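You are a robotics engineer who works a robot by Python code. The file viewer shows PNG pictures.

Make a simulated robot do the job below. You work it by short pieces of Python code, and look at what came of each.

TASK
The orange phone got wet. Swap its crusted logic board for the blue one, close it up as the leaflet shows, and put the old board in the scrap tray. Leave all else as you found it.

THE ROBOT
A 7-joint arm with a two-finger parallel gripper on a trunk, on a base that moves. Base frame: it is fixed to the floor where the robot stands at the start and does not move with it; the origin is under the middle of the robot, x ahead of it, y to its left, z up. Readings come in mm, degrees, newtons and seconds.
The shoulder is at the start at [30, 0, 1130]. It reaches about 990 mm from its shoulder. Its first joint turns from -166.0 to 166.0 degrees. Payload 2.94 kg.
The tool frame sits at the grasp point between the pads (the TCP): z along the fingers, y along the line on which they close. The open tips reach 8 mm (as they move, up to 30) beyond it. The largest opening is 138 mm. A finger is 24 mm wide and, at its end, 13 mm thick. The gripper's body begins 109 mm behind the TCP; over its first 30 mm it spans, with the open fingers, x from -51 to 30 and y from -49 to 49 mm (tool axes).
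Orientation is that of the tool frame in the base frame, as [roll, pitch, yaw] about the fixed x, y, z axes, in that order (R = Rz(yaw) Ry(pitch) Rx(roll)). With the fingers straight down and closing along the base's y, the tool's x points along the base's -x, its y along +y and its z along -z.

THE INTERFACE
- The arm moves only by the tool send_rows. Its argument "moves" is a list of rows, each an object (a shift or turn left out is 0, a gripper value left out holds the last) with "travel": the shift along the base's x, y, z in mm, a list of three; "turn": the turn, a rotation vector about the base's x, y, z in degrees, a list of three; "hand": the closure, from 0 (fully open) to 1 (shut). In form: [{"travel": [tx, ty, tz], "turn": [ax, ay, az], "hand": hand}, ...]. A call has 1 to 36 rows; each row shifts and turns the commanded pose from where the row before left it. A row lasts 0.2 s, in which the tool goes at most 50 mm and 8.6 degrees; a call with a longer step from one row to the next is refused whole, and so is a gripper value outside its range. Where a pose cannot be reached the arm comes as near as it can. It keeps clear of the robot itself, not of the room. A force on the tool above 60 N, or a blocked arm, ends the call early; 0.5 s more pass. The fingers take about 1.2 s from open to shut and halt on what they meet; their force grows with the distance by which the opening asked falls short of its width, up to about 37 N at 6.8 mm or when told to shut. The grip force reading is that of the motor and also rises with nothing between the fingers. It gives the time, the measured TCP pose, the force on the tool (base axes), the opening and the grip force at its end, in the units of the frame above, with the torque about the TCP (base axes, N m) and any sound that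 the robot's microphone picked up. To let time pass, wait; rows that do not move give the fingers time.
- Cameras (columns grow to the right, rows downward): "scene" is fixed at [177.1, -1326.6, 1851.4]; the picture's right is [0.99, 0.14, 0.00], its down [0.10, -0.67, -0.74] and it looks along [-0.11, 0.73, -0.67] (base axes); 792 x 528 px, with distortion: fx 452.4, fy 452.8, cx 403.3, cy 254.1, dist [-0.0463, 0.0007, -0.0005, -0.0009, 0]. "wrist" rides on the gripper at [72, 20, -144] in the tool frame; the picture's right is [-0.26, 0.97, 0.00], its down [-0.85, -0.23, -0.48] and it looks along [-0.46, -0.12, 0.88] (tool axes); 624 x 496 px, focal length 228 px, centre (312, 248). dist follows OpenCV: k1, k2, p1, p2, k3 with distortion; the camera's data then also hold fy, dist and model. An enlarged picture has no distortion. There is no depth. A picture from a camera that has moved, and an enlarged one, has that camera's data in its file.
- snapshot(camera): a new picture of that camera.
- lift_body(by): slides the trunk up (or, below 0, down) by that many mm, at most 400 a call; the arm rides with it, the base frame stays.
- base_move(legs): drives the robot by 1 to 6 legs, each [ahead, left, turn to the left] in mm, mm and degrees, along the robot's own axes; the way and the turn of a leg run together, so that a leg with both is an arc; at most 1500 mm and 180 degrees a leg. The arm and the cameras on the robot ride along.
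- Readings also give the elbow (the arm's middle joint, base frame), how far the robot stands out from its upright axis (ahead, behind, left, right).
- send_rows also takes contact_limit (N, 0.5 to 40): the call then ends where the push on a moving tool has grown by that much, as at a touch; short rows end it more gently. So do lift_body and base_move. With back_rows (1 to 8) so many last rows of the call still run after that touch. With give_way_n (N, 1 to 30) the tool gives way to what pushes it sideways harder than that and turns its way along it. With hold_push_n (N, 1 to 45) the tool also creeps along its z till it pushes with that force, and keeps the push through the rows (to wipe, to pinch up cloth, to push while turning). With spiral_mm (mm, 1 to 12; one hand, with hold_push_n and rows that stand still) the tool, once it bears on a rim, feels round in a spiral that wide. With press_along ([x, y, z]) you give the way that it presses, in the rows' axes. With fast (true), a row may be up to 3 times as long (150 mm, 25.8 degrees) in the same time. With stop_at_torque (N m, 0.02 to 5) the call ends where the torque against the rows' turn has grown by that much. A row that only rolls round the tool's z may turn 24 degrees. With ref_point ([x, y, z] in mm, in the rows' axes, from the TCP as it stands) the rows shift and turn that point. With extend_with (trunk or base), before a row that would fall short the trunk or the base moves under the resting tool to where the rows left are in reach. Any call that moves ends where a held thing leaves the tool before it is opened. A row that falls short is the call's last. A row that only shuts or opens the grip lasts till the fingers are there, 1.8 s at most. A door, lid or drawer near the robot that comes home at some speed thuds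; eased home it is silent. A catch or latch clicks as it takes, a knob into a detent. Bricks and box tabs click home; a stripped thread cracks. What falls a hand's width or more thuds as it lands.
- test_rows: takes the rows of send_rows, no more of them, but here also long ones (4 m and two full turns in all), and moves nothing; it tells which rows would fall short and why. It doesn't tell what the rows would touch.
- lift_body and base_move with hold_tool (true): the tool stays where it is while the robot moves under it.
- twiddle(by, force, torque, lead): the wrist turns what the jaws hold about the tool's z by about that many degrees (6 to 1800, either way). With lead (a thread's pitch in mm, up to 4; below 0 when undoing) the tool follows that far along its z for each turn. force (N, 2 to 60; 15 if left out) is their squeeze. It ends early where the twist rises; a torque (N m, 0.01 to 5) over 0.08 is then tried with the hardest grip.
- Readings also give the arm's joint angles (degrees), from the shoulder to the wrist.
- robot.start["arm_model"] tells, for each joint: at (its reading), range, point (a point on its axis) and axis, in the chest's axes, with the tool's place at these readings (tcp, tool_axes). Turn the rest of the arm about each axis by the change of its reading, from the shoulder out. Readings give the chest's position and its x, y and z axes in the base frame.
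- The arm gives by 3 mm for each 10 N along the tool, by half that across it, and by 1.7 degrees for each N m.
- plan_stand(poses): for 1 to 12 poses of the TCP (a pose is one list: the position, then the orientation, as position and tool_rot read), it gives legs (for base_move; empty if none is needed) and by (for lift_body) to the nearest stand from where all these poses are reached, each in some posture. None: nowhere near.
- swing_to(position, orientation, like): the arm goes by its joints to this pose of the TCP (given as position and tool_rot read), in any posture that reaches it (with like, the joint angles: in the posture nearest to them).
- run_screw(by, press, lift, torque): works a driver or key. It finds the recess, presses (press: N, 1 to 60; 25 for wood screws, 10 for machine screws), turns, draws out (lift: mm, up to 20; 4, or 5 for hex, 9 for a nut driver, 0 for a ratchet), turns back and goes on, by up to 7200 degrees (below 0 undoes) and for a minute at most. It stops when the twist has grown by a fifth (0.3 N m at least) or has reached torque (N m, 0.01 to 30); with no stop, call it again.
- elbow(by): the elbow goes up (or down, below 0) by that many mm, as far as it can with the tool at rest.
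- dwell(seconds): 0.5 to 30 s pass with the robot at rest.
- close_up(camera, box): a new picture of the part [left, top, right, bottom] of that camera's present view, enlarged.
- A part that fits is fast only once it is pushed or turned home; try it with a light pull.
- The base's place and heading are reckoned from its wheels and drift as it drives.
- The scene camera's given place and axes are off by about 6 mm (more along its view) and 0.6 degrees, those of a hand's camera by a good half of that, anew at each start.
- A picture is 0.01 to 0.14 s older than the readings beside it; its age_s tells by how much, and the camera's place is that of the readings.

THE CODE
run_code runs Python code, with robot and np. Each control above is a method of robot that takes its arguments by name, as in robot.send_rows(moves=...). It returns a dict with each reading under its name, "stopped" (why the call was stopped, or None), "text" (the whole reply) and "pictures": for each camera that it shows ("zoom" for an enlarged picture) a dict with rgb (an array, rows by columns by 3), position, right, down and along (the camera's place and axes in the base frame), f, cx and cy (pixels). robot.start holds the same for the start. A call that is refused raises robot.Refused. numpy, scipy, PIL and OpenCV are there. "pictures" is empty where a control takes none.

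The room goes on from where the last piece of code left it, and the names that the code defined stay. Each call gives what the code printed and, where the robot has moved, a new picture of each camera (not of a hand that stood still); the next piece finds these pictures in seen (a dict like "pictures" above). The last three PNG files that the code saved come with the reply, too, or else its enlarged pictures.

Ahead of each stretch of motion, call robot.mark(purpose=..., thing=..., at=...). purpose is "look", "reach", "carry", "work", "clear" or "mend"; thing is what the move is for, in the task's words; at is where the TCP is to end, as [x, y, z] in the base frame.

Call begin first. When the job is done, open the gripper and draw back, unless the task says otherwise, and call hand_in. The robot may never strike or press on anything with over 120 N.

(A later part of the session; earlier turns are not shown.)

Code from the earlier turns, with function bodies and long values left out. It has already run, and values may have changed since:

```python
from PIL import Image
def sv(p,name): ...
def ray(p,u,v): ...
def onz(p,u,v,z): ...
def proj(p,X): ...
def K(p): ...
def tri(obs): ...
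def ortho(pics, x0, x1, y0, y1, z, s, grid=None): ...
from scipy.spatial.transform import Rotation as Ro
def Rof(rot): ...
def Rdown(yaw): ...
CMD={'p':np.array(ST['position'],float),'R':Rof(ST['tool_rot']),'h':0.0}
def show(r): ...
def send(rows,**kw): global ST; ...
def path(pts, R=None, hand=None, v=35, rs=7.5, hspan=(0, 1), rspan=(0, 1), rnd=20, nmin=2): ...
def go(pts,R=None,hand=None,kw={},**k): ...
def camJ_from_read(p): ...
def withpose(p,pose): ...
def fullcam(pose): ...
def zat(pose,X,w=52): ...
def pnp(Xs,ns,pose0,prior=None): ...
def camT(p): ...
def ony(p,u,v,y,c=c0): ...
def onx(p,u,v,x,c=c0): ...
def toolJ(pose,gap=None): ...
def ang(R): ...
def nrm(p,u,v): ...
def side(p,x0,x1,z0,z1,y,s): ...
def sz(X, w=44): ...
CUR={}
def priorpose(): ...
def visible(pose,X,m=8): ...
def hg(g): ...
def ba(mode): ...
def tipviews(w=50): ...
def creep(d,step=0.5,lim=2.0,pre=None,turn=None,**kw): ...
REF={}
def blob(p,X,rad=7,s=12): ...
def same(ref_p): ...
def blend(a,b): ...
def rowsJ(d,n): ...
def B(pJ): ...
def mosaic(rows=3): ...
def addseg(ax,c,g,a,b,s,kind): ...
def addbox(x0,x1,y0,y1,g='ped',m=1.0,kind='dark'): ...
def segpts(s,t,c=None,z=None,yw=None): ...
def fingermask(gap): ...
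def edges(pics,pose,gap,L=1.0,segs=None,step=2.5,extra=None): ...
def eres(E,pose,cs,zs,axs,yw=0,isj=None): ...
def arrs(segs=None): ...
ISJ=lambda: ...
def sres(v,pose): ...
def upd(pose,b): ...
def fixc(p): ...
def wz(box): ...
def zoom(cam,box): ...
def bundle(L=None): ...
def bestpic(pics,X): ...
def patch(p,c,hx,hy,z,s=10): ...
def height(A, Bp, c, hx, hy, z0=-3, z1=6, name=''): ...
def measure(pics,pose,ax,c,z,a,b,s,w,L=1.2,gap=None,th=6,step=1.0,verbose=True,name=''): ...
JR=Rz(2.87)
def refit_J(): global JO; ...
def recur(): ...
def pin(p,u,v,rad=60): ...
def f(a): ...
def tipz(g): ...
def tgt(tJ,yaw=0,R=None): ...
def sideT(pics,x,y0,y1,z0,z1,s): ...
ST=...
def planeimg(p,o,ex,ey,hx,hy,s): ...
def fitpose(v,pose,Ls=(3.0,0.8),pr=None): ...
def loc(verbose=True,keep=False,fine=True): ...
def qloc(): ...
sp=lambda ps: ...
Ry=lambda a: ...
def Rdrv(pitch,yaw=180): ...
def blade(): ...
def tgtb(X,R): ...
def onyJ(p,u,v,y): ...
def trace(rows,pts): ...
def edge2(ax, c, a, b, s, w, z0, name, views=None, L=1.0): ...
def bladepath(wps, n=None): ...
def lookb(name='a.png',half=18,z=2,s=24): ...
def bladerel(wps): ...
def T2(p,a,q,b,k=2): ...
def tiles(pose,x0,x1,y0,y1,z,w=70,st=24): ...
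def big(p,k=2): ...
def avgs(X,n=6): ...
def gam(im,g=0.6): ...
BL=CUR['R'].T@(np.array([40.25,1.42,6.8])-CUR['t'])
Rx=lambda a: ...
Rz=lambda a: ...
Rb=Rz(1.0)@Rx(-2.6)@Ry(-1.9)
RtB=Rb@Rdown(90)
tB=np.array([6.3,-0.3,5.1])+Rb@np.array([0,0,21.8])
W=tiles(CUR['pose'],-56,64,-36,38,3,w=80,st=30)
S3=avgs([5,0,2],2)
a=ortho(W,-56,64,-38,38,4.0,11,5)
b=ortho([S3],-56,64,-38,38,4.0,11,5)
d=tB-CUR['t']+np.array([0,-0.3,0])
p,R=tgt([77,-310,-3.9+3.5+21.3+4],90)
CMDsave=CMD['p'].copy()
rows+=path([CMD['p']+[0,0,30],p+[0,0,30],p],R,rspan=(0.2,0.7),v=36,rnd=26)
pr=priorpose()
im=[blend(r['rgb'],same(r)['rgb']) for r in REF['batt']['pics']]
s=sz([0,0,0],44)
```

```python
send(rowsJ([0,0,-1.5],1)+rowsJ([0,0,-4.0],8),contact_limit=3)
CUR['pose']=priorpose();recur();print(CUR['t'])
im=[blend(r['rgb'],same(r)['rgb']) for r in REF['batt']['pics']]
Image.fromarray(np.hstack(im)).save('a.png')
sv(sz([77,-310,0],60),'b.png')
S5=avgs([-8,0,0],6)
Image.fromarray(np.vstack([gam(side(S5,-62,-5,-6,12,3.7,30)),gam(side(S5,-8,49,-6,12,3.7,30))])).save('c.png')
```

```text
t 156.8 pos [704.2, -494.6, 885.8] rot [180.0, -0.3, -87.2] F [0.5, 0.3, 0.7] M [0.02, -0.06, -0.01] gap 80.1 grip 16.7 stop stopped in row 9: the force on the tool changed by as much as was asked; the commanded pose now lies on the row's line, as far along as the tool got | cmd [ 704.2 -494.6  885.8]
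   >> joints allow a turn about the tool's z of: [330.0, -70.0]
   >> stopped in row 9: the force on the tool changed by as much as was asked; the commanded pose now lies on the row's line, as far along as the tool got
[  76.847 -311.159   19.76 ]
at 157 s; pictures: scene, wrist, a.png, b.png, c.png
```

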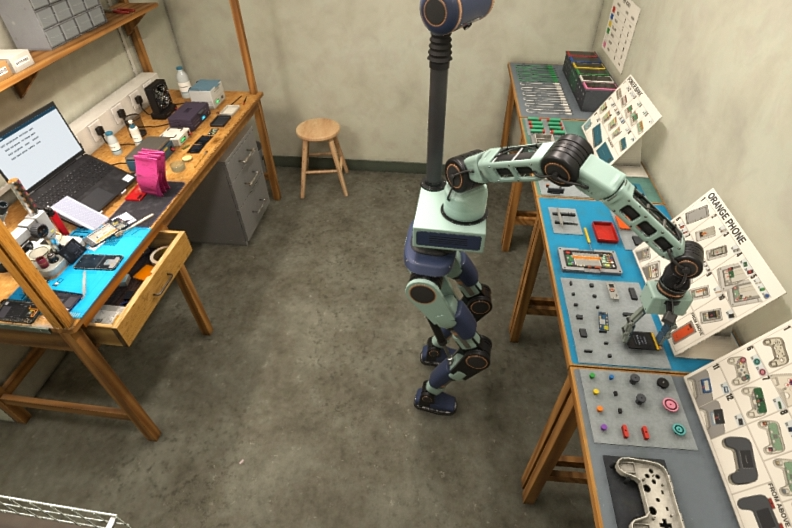

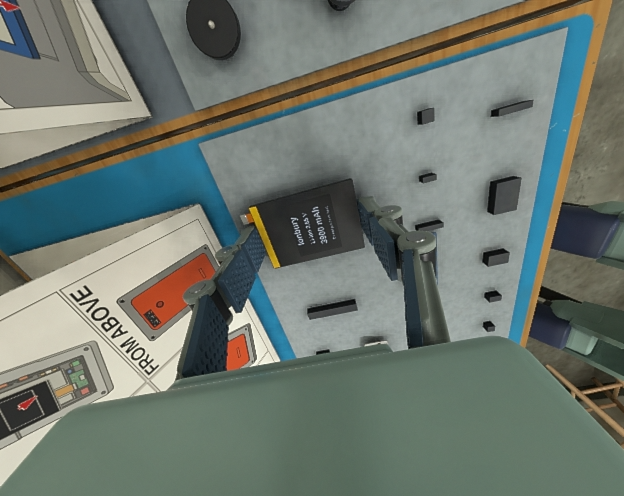

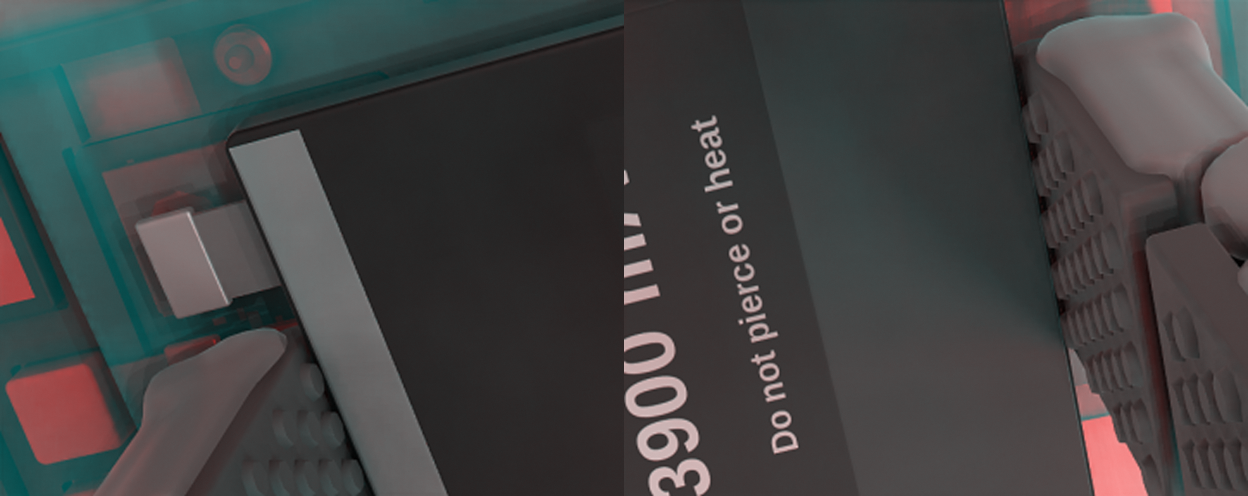

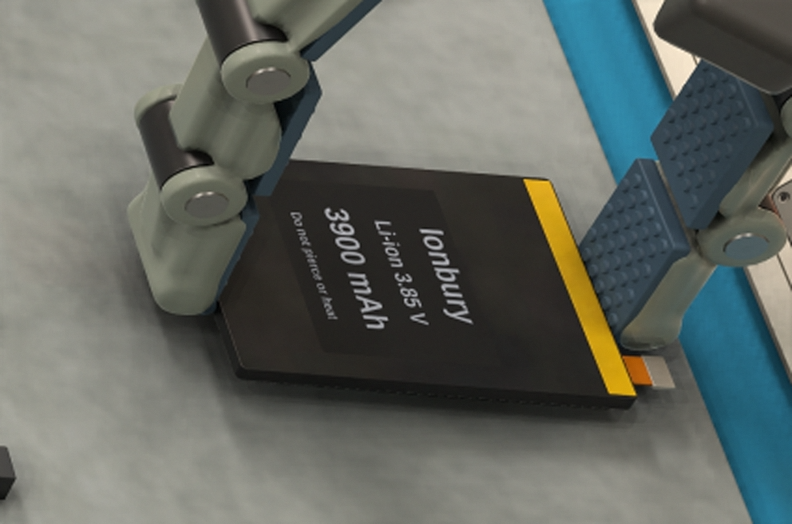

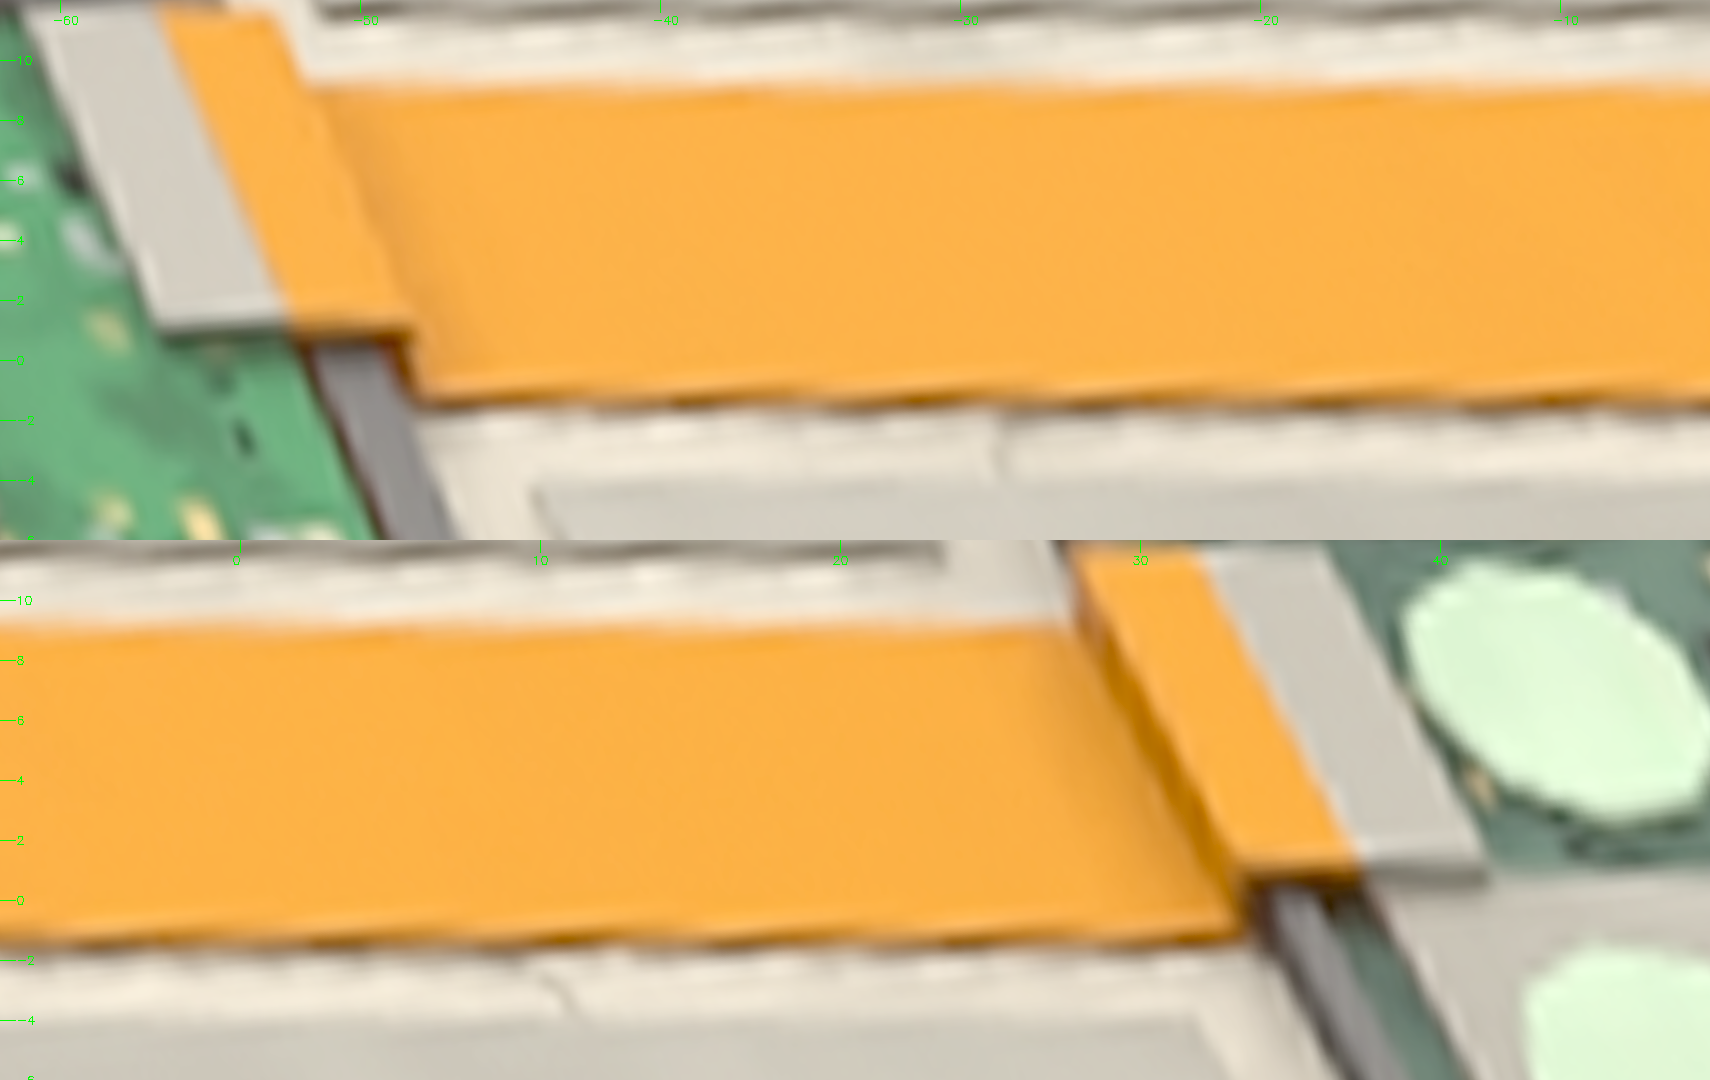

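```python
REF['batt']['put']=dict(cmd=CMD['p'].copy(),cR=CMD['R'].copy(),t=CUR['t'].copy())
robot.mark(purpose='clear',thing='battery',at=(CMD['p']+[0,0,30]).tolist())
send([{'hand':hg(83)},{'hand':hg(87)}])
D=REF['driver_mat'];p=D['cmd']+[0,0,6.]
robot.mark(purpose='reach',thing='flat driver',at=D['cmd'].tolist())
go([CMD['p']+[0,0,46],p+[0,0,50],p],D['cR'],hand=hg(16),hspan=(0.25,0.6),rspan=(0.2,0.7),v=42,rnd=30)
qloc();print(D['t'])
q=zat(CUR['pose'],[21,75,-11],70)
Image.fromarray(ortho([q],10,32,52,100,-10.65,25,2)).save('a.png')
```

```text
t 157.6 pos [704.1, -494.6, 885.8] rot [180.0, -0.3, -87.2] F [-1.0, -0.5, 0.6] M [0.04, 0.02, -0.01] gap 87.0 grip 0.0 stop None | cmd [ 704.2 -494.6  885.8]
   >> mean force: [0.02, 0.17, 0.02]
   >> joints allow a turn about the tool's z of: [330.0, -70.0]
t 161.7 pos [628.1, -63.9, 886.2] rot [179.9, 0.0, -87.2] F [0.1, -0.7, 0.3] M [-0.02, -0.02, -0.02] gap 15.9 grip 0.1 stop None | cmd [626.9 -64.6 884.2]
   >> joints allow a turn about the tool's z of: [310.0, -140.0]
edges 86 med 0.025 inl 1.00 scr 2 TCP [ 21.584 123.628  19.988] ang [ 0.131  0.049 89.79 ] tip [ 21.529 123.652  -7.194] | read-vis [ 0.824 -0.817  0.171] [-0.052 -0.015  0.14 ] cmd-vis [-0.41  -1.456 -1.829] [-0.002 -0.065  0.04 ]
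[ 21.315 122.394  11.993]
at 162 s; pictures: scene, wrist, a.png
```

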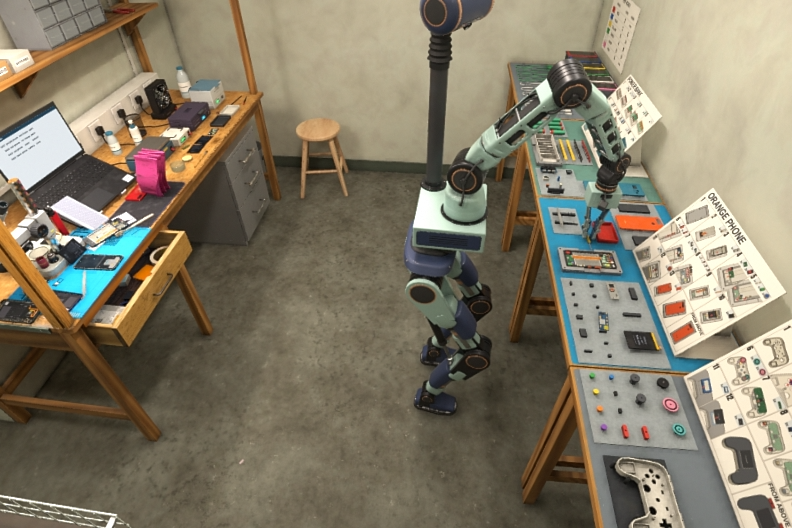

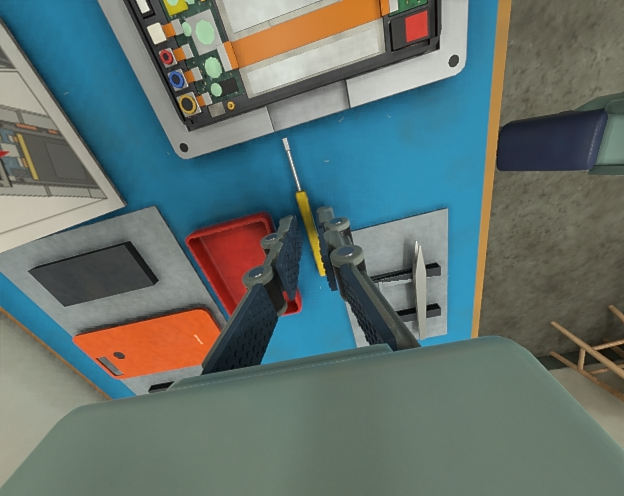

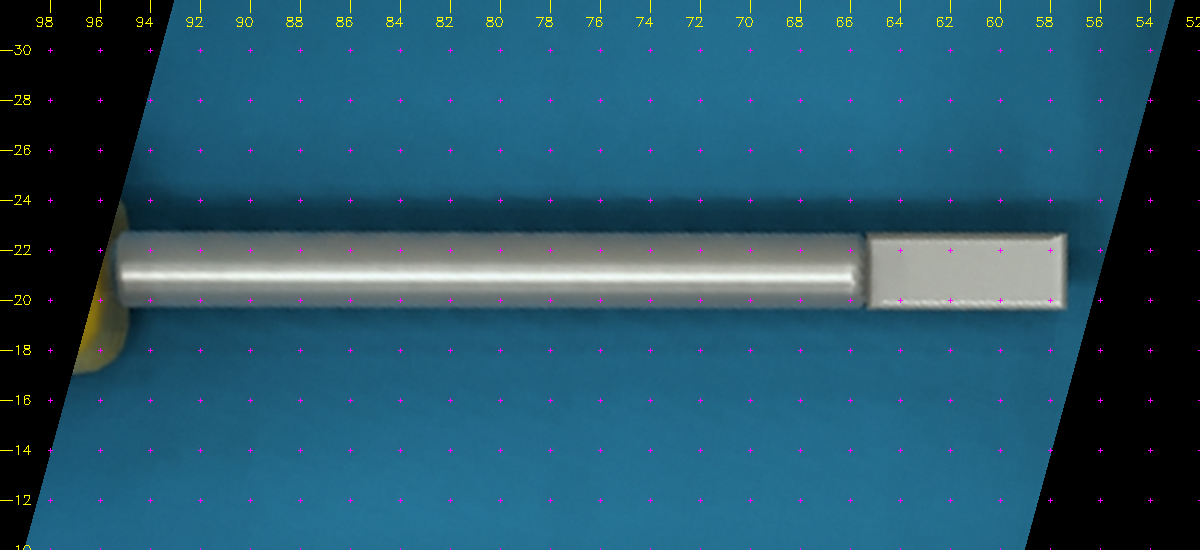

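```python
d=np.array([21.25,122.4,13.6])-CUR['t']
send(rowsJ(d*0.7,1)+rowsJ(d*0.3,1)+[{'travel':[0,0,-0.4],'hand':hg(8)},{'travel':[0,0,-0.9],'hand':1.0},{},{}])
qloc()
q=zat(CUR['pose'],[21,65,-11],40)
Image.fromarray(ortho([q],14,28,52,72,-10.65,40,2)).save('a.png')
print(blade())
```

```text
t 163.7 pos [627.1, -64.1, 878.7] rot [179.9, 0.1, -87.4] F [-0.5, -0.2, 2.5] M [0.0, 0.03, -0.01] gap 7.6 grip 37.0 stop None | cmd [626.628 -65.843 876.512]
   >> mean force: [0.4, -0.35, 2.11]
   >> joints allow a turn about the tool's z of: [310.0, -140.0]
edges 86 med 0.025 inl 1.00 scr 2 TCP [ 21.109 121.583  13.172] ang [ 0.141  0.034 89.752] tip [ 21.058 121.614 -13.028] | read-vis [ 0.29   1.078 -0.513] [ 0.032 -0.012 -0.022] cmd-vis [-0.269 -0.639 -2.701] [-0.018 -0.061  0.078]
[20.912 56.601 -9.719]
at 164 s; pictures: scene, wrist, a.png
```

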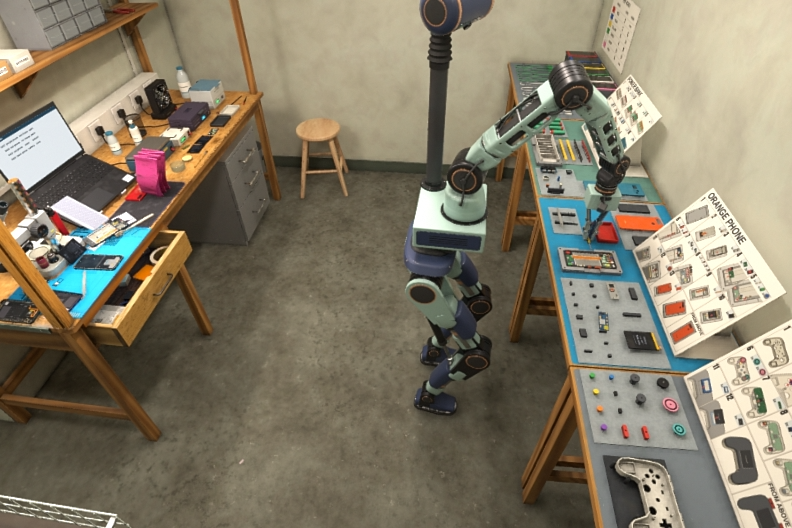

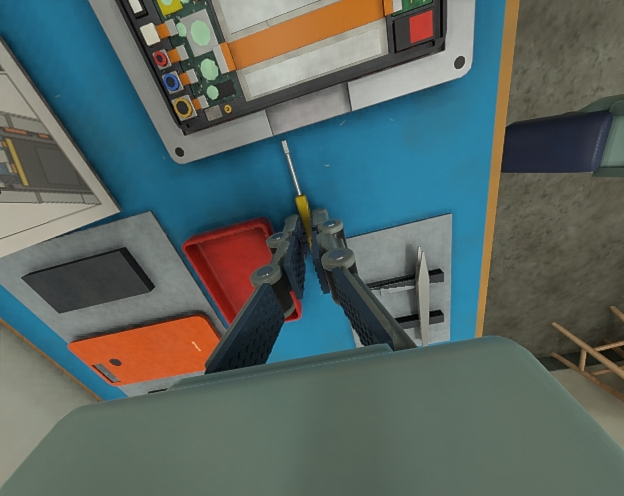

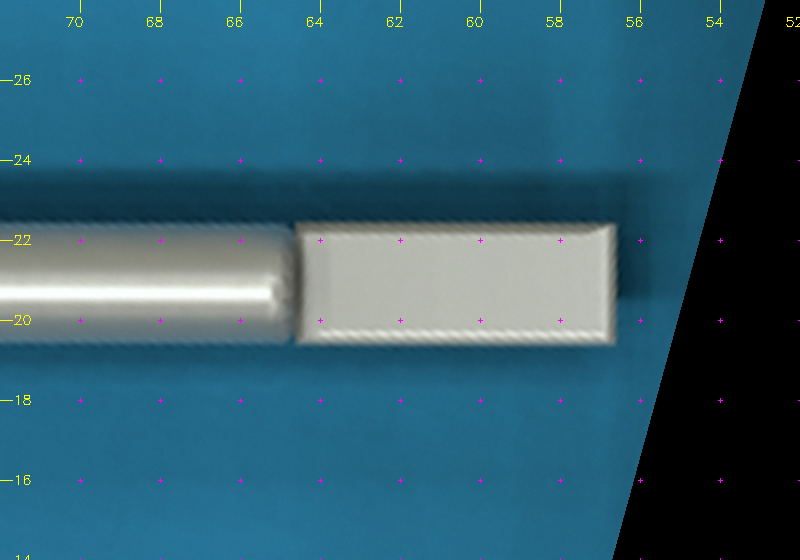

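```python
BL=CUR['R'].T@(np.array([20.92,56.62,-10.9])-CUR['t']);print(BL)
REF['driver2']=dict(pic=zat(CUR['pose'],blade(),40))
CUR['t']=CUR['t']-[0,0,1.0]  # 2 N of preload will go
p,R=tgtb([35.3,19.5,4.5],Rdrv(22,90))
robot.mark(purpose='carry',thing='flat driver',at=p.tolist())
rows=path([CMD['p']+[0,0,34],p+[0,0,10],p],R,v=18,rnd=16,rspan=(0.25,0.9))
print(np.round(trace(rows,[BL,BL-[118,0,0]]),1))
send(rows)
qloc();lookb('a.png',half=12,z=1.0,s=34)
r=REF['driver2']['pic'];Image.fromarray(blend(r['rgb'],same(r)['rgb'])).save('b.png')
```

```text
[64.992 -0.139 23.995]
[[ 20.8  56.   -9.6  21.1 174.   -9.5]
 [ 20.8  56.    0.8  21.1 174.    0.9]
 [ 21.4  54.6  12.8  21.8 172.5  17.2]
 [ 24.9  44.5  16.8  25.3 161.5  31.8]
 [ 29.3  32.7  14.9  29.6 147.4  42.6]
 [ 33.1  23.   13.6  33.4 134.5  52.2]
 [ 34.8  18.8   6.8  35.2 128.3  50.9]
 [ 34.8  18.9   2.8  35.2 128.3  47.1]]
t 165.8 pos [645.1, -116.3, 916.0] rot [-179.9, 21.8, -87.3] F [0.4, -0.1, 0.0] M [0.01, 0.0, -0.01] gap 7.6 grip 36.7 stop None | cmd [ 643.207 -115.888  915.434]
   >> joints allow a turn about the tool's z of: [310.0, -120.0]
edges 141 med 0.026 inl 1.00 scr 3 TCP [35.232 71.296 51.29 ] ang [ 17.078 -17.234  88.665] tip [35.289 81.058 26.976] | read-vis [ 1.53  -1.671 -1.33 ] [-0.075 -0.022 -0.05 ] cmd-vis [-0.34  -1.165 -1.896] [ 0.175  0.12  -0.012]
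blade [35.287 19.924  4.807]
at 166 s; pictures: scene, wrist, a.png, b.png
```

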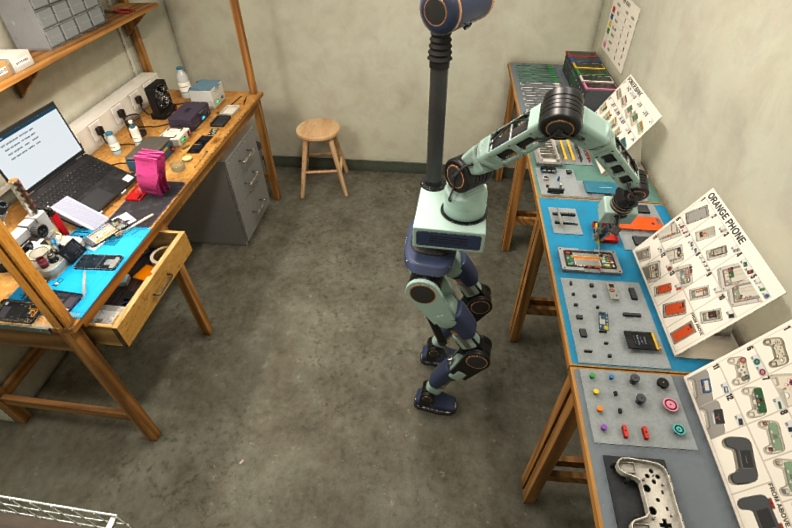

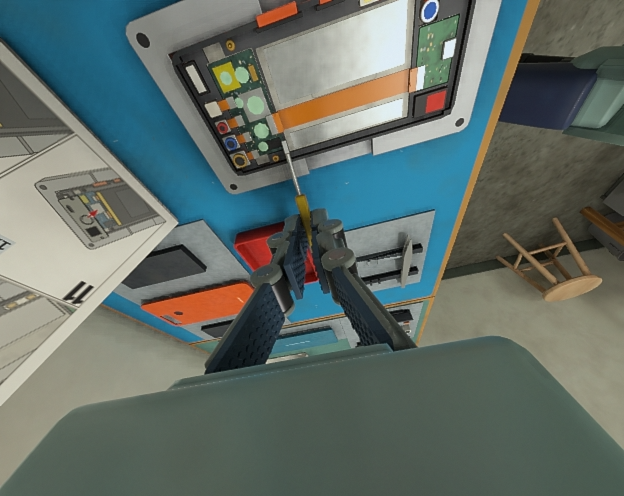

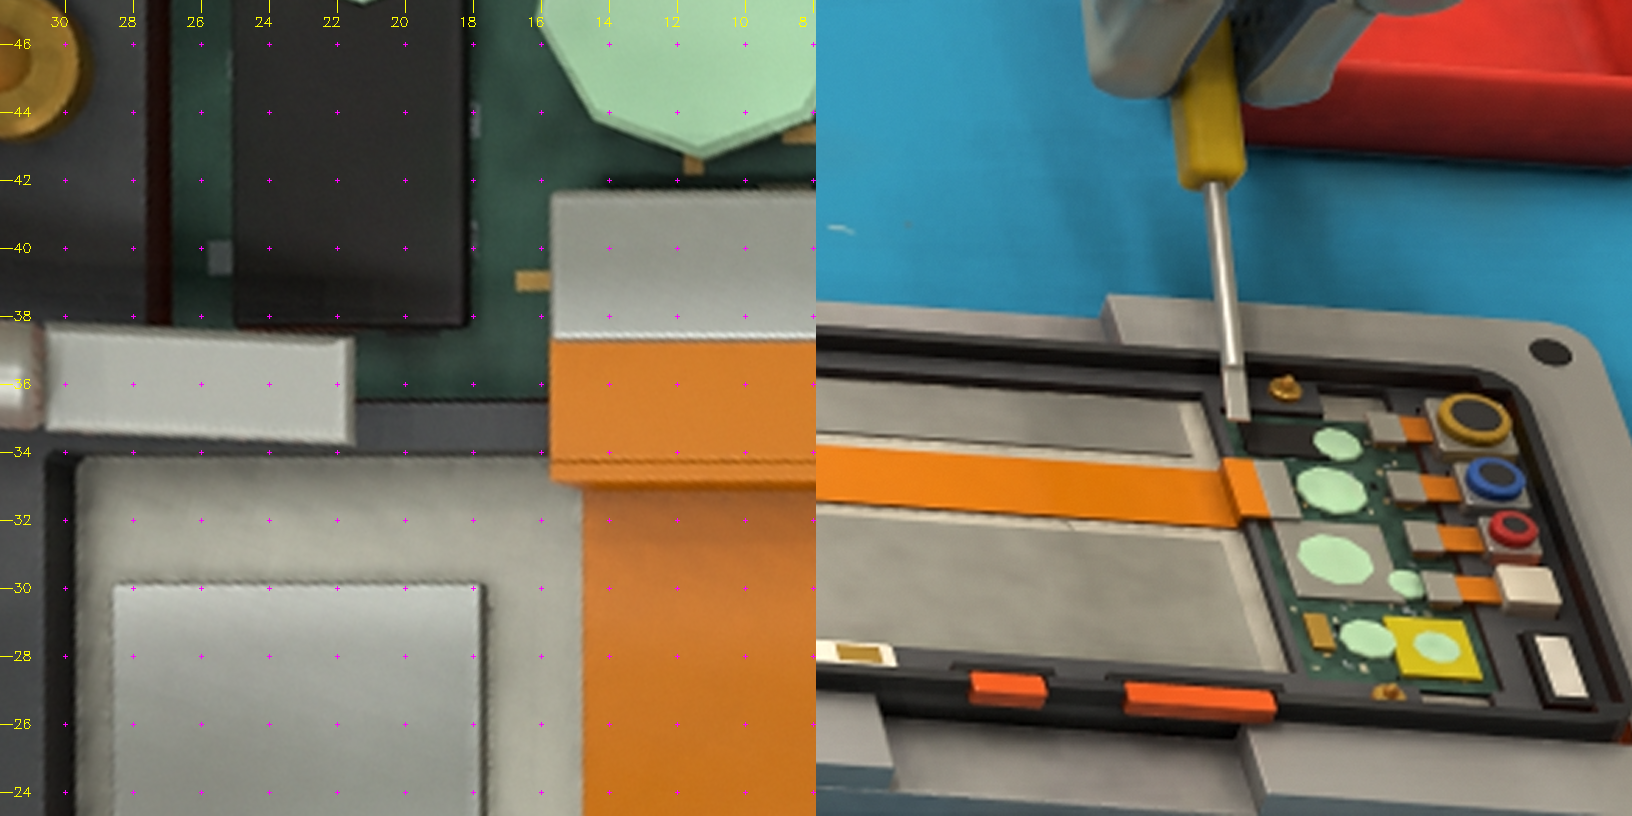

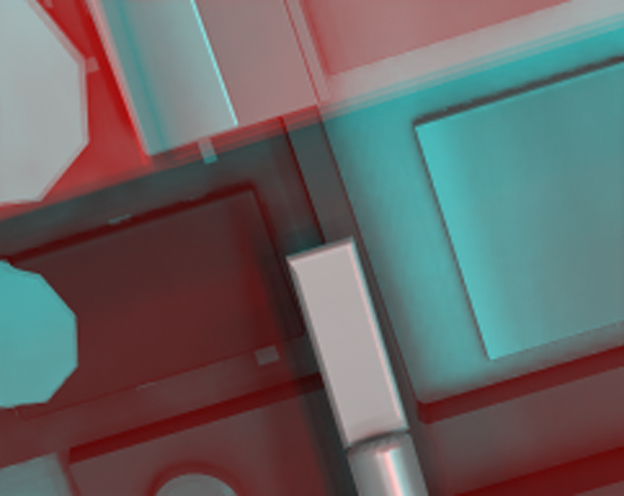

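```python
robot.mark(purpose='work',thing='flex cable (unplug with the driver)',at=(CMD['p']+JR@np.array([0.15,-10,-4.8])).tolist())
rows=rowsJ([0.15,-2.8,-2.9],3)+rowsJ([0,0,-1.9],3)+[{},{}]
send(rows,contact_limit=4)
qloc();lookb('a.png',half=10,z=1.0,s=40)
```

```text
t 167.5 pos [645.4, -119.2, 912.2] rot [-179.8, 21.8, -87.3] F [-0.3, -0.4, -0.2] M [-0.01, 0.0, -0.03] gap 7.6 grip 36.9 stop None | cmd [ 643.497 -118.677  910.634]
   >> mean force: [-0.33, 0.08, 0.28]
   >> joints allow a turn about the tool's z of: [310.0, -120.0]
edges 147 med 0.024 inl 1.00 scr 3 TCP [35.336 68.743 46.935] ang [ 17.026 -17.193  88.664] tip [35.397 78.48  22.612] | read-vis [ 1.58  -2.029 -0.776] [-0.017 -0.11  -0.078] cmd-vis [-0.294 -1.411 -2.342] [ 0.234  0.125 -0.004]
blade [35.388 17.323  0.505]
at 168 s; pictures: scene, wrist, a.png
```

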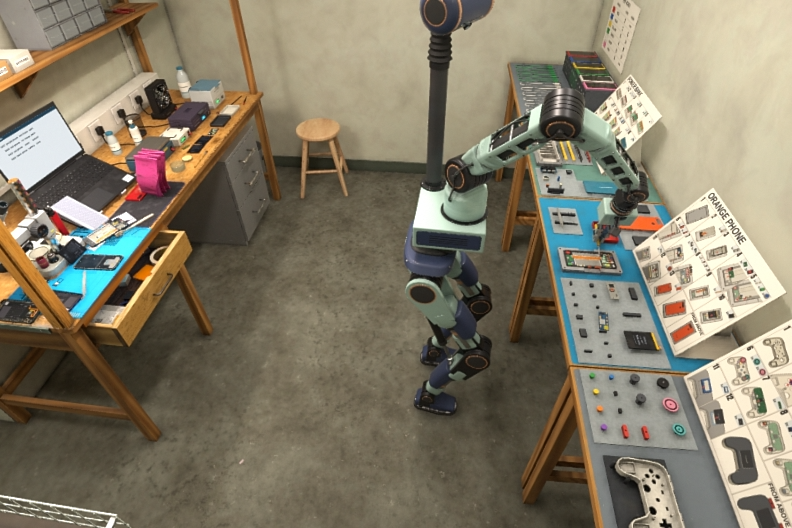

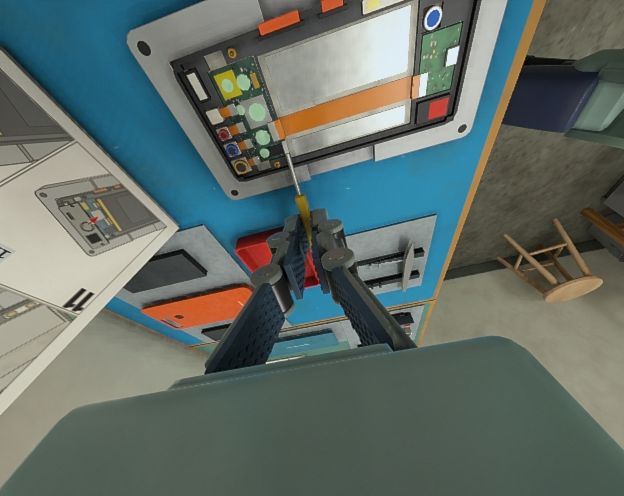

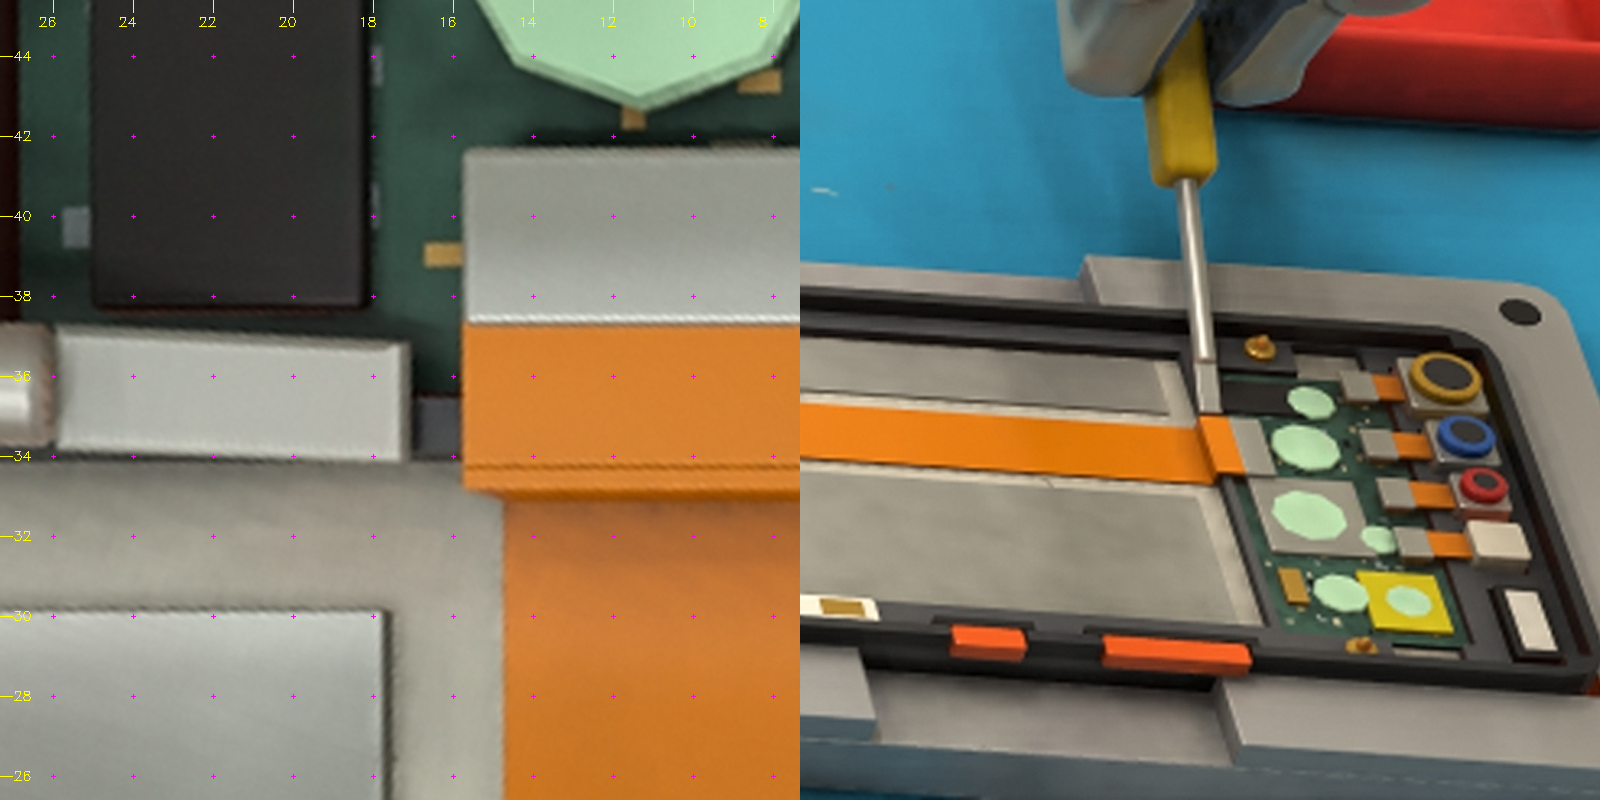

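```python
rows=rowsJ([0.05,-0.6,-0.7],1)+rowsJ([0,-4.6,0],6)+[{},{},{}]
send(rows,contact_limit=9)
qloc();lookb('a.png',half=10,z=1.5,s=40)
sv(sz([-5,0,2],44),'b.png')
```

```text
t 169.7 pos [643.3, -123.2, 912.6] rot [-179.7, 21.8, -87.1] F [0.5, 1.8, 2.5] M [-0.02, 0.02, 0.0] gap 7.6 grip 36.7 stop None | cmd [ 643.807 -123.868  909.934]
   >> mean force: [0.42, 2.0, 2.73]
   >> joints allow a turn about the tool's z of: [310.0, -120.0]
   >> heard: pop
edges 128 med 0.023 inl 1.00 scr 3 TCP [34.928 63.981 46.754] ang [ 16.938 -17.139  88.688] tip [34.997 73.678 22.415] | read-vis [-0.309 -1.156 -0.194] [ 0.075 -0.179  0.075] cmd-vis [ 0.164 -1.849 -2.861] [ 0.326  0.149 -0.014]
blade [35.008 12.486  0.407]
at 170 s; pictures: scene, wrist, a.png, b.png
```

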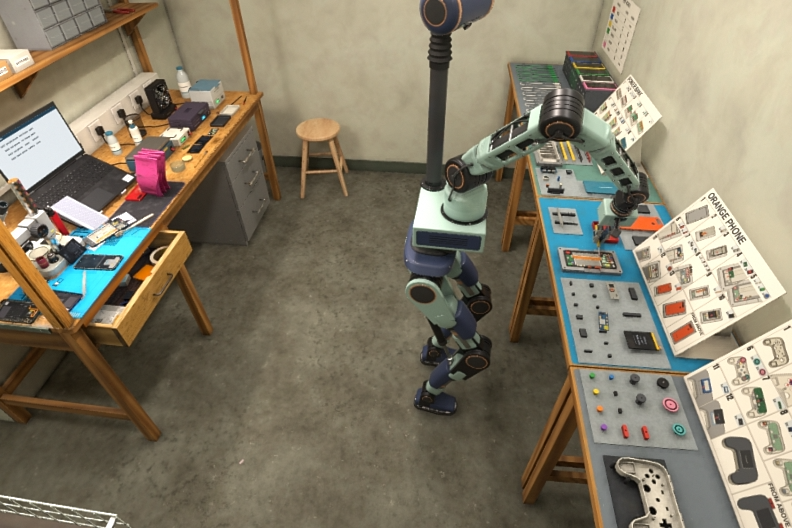

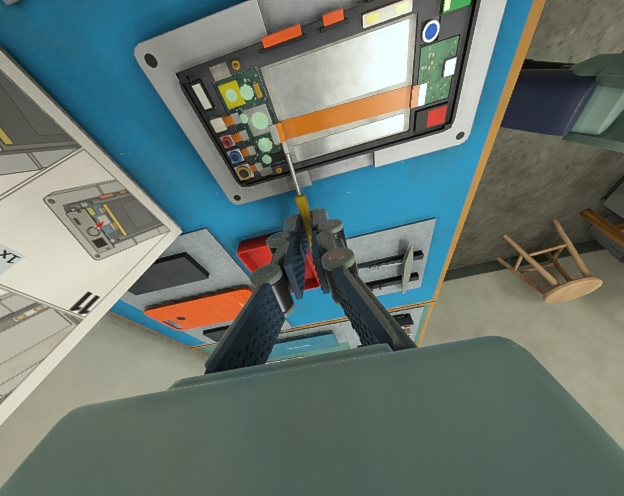

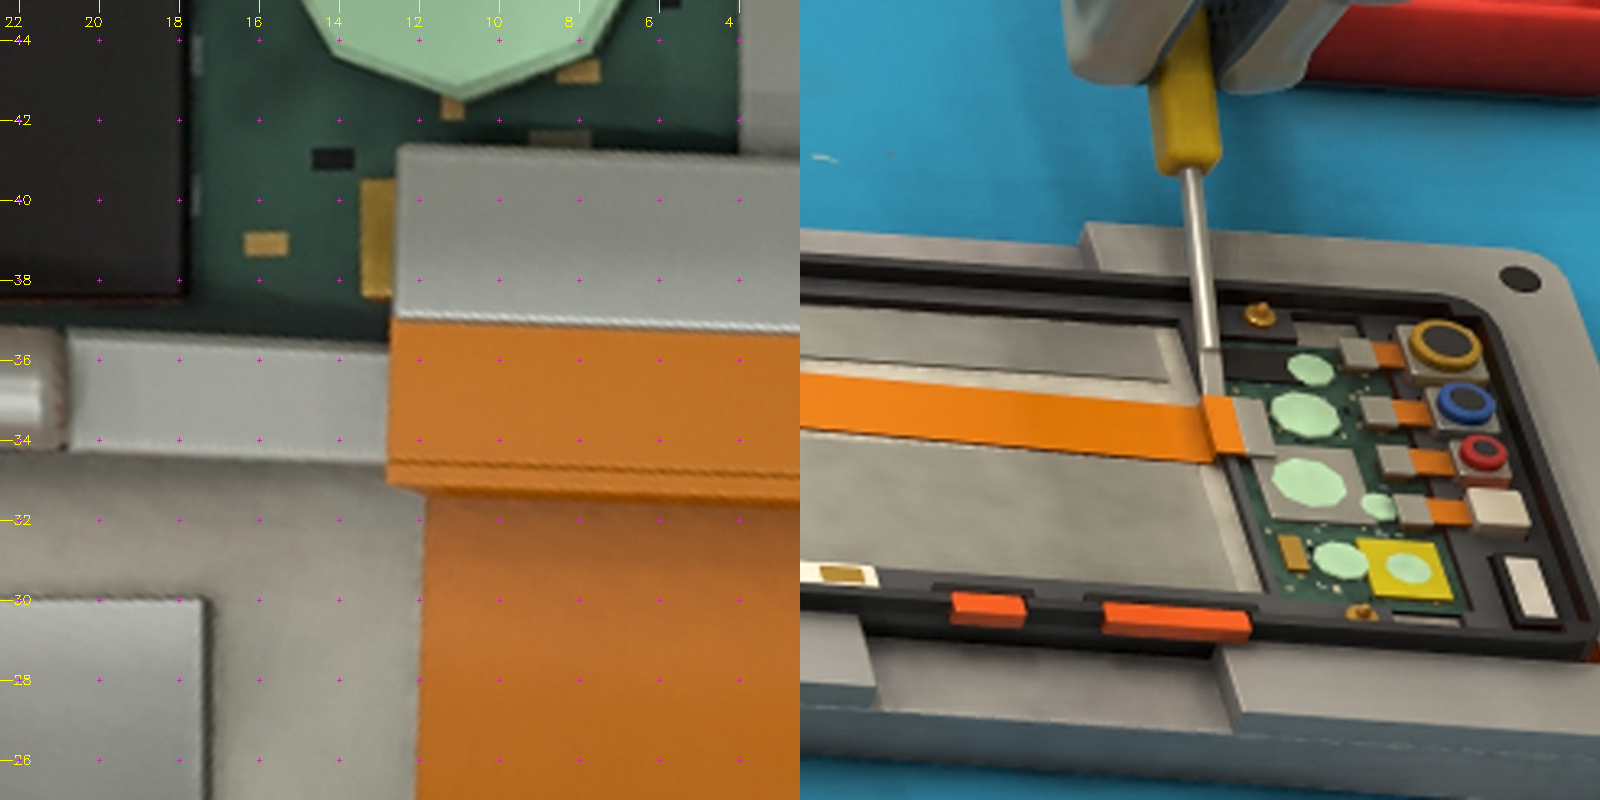

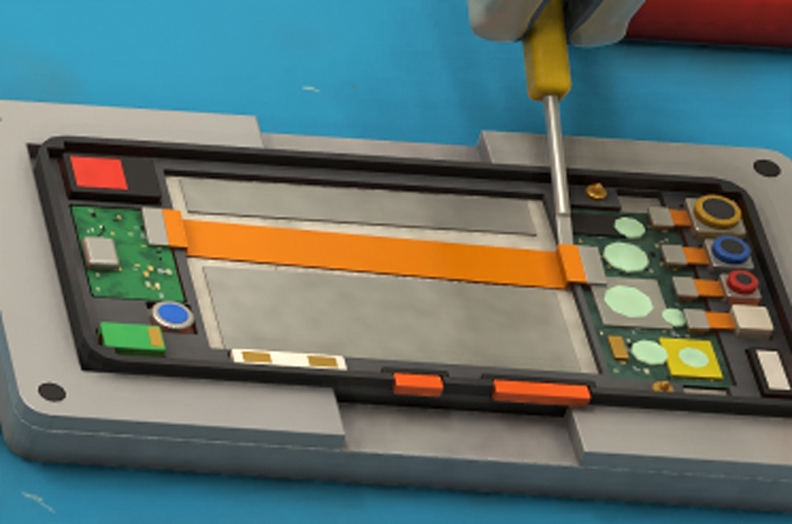

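```python
W=tiles(CUR['pose'],-62,46,-12,24,-1,w=60,st=22)
Image.fromarray(np.hstack([ortho(W,4,46,-12,24,-1.0,24,2),ortho(W,-62,-20,-12,24,-1.0,24,2)])).save('a.png');print(CUR['pose'][0])
```

```text
[ 13.387 -53.143 155.871]
at 170 s; pictures: a.png
```

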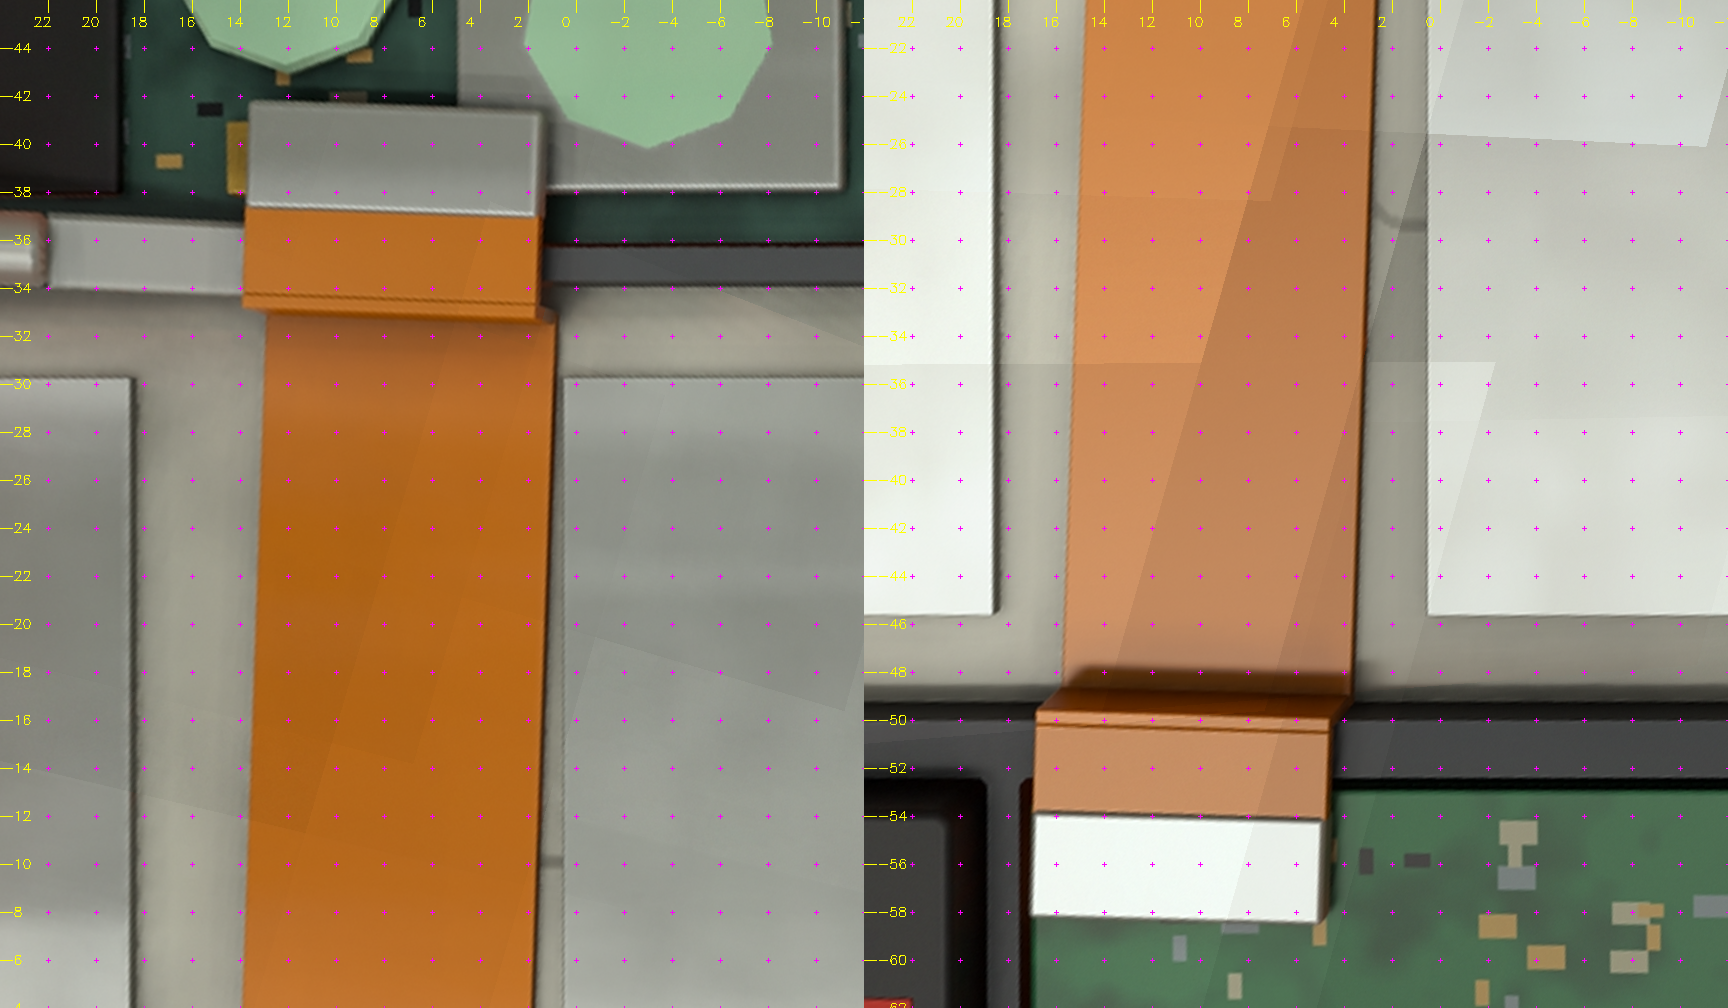

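```python
rows=bladerel([([0.35,-6.0,0.3],Rdrv(13,90),7)])
send(rows+[{},{}],contact_limit=6)
qloc();lookb('a.png',half=10,z=2,s=40)
```

```text
t 171.7 pos [644.8, -123.0, 903.8] rot [-179.9, 12.9, -87.2] F [0.6, 1.9, 2.0] M [-0.12, -0.01, 0.0] gap 7.6 grip 36.9 stop None | cmd [ 644.135 -123.186  901.645]
   >> mean force: [0.0, 1.84, 3.15]
   >> joints allow a turn about the tool's z of: [320.0, -130.0]
edges 151 med 0.023 inl 1.00 scr 3 TCP [35.14  63.933 38.264] ang [ 10.107 -10.181  89.478] tip [35.167 69.793 12.728] | read-vis [ 0.987 -0.984 -0.505] [-0.024 -0.062  0.018] cmd-vis [ 0.314 -1.136 -2.659] [ 0.126  0.085 -0.059]
blade [35.19   5.955  0.341]
at 172 s; pictures: scene, wrist, a.png
```

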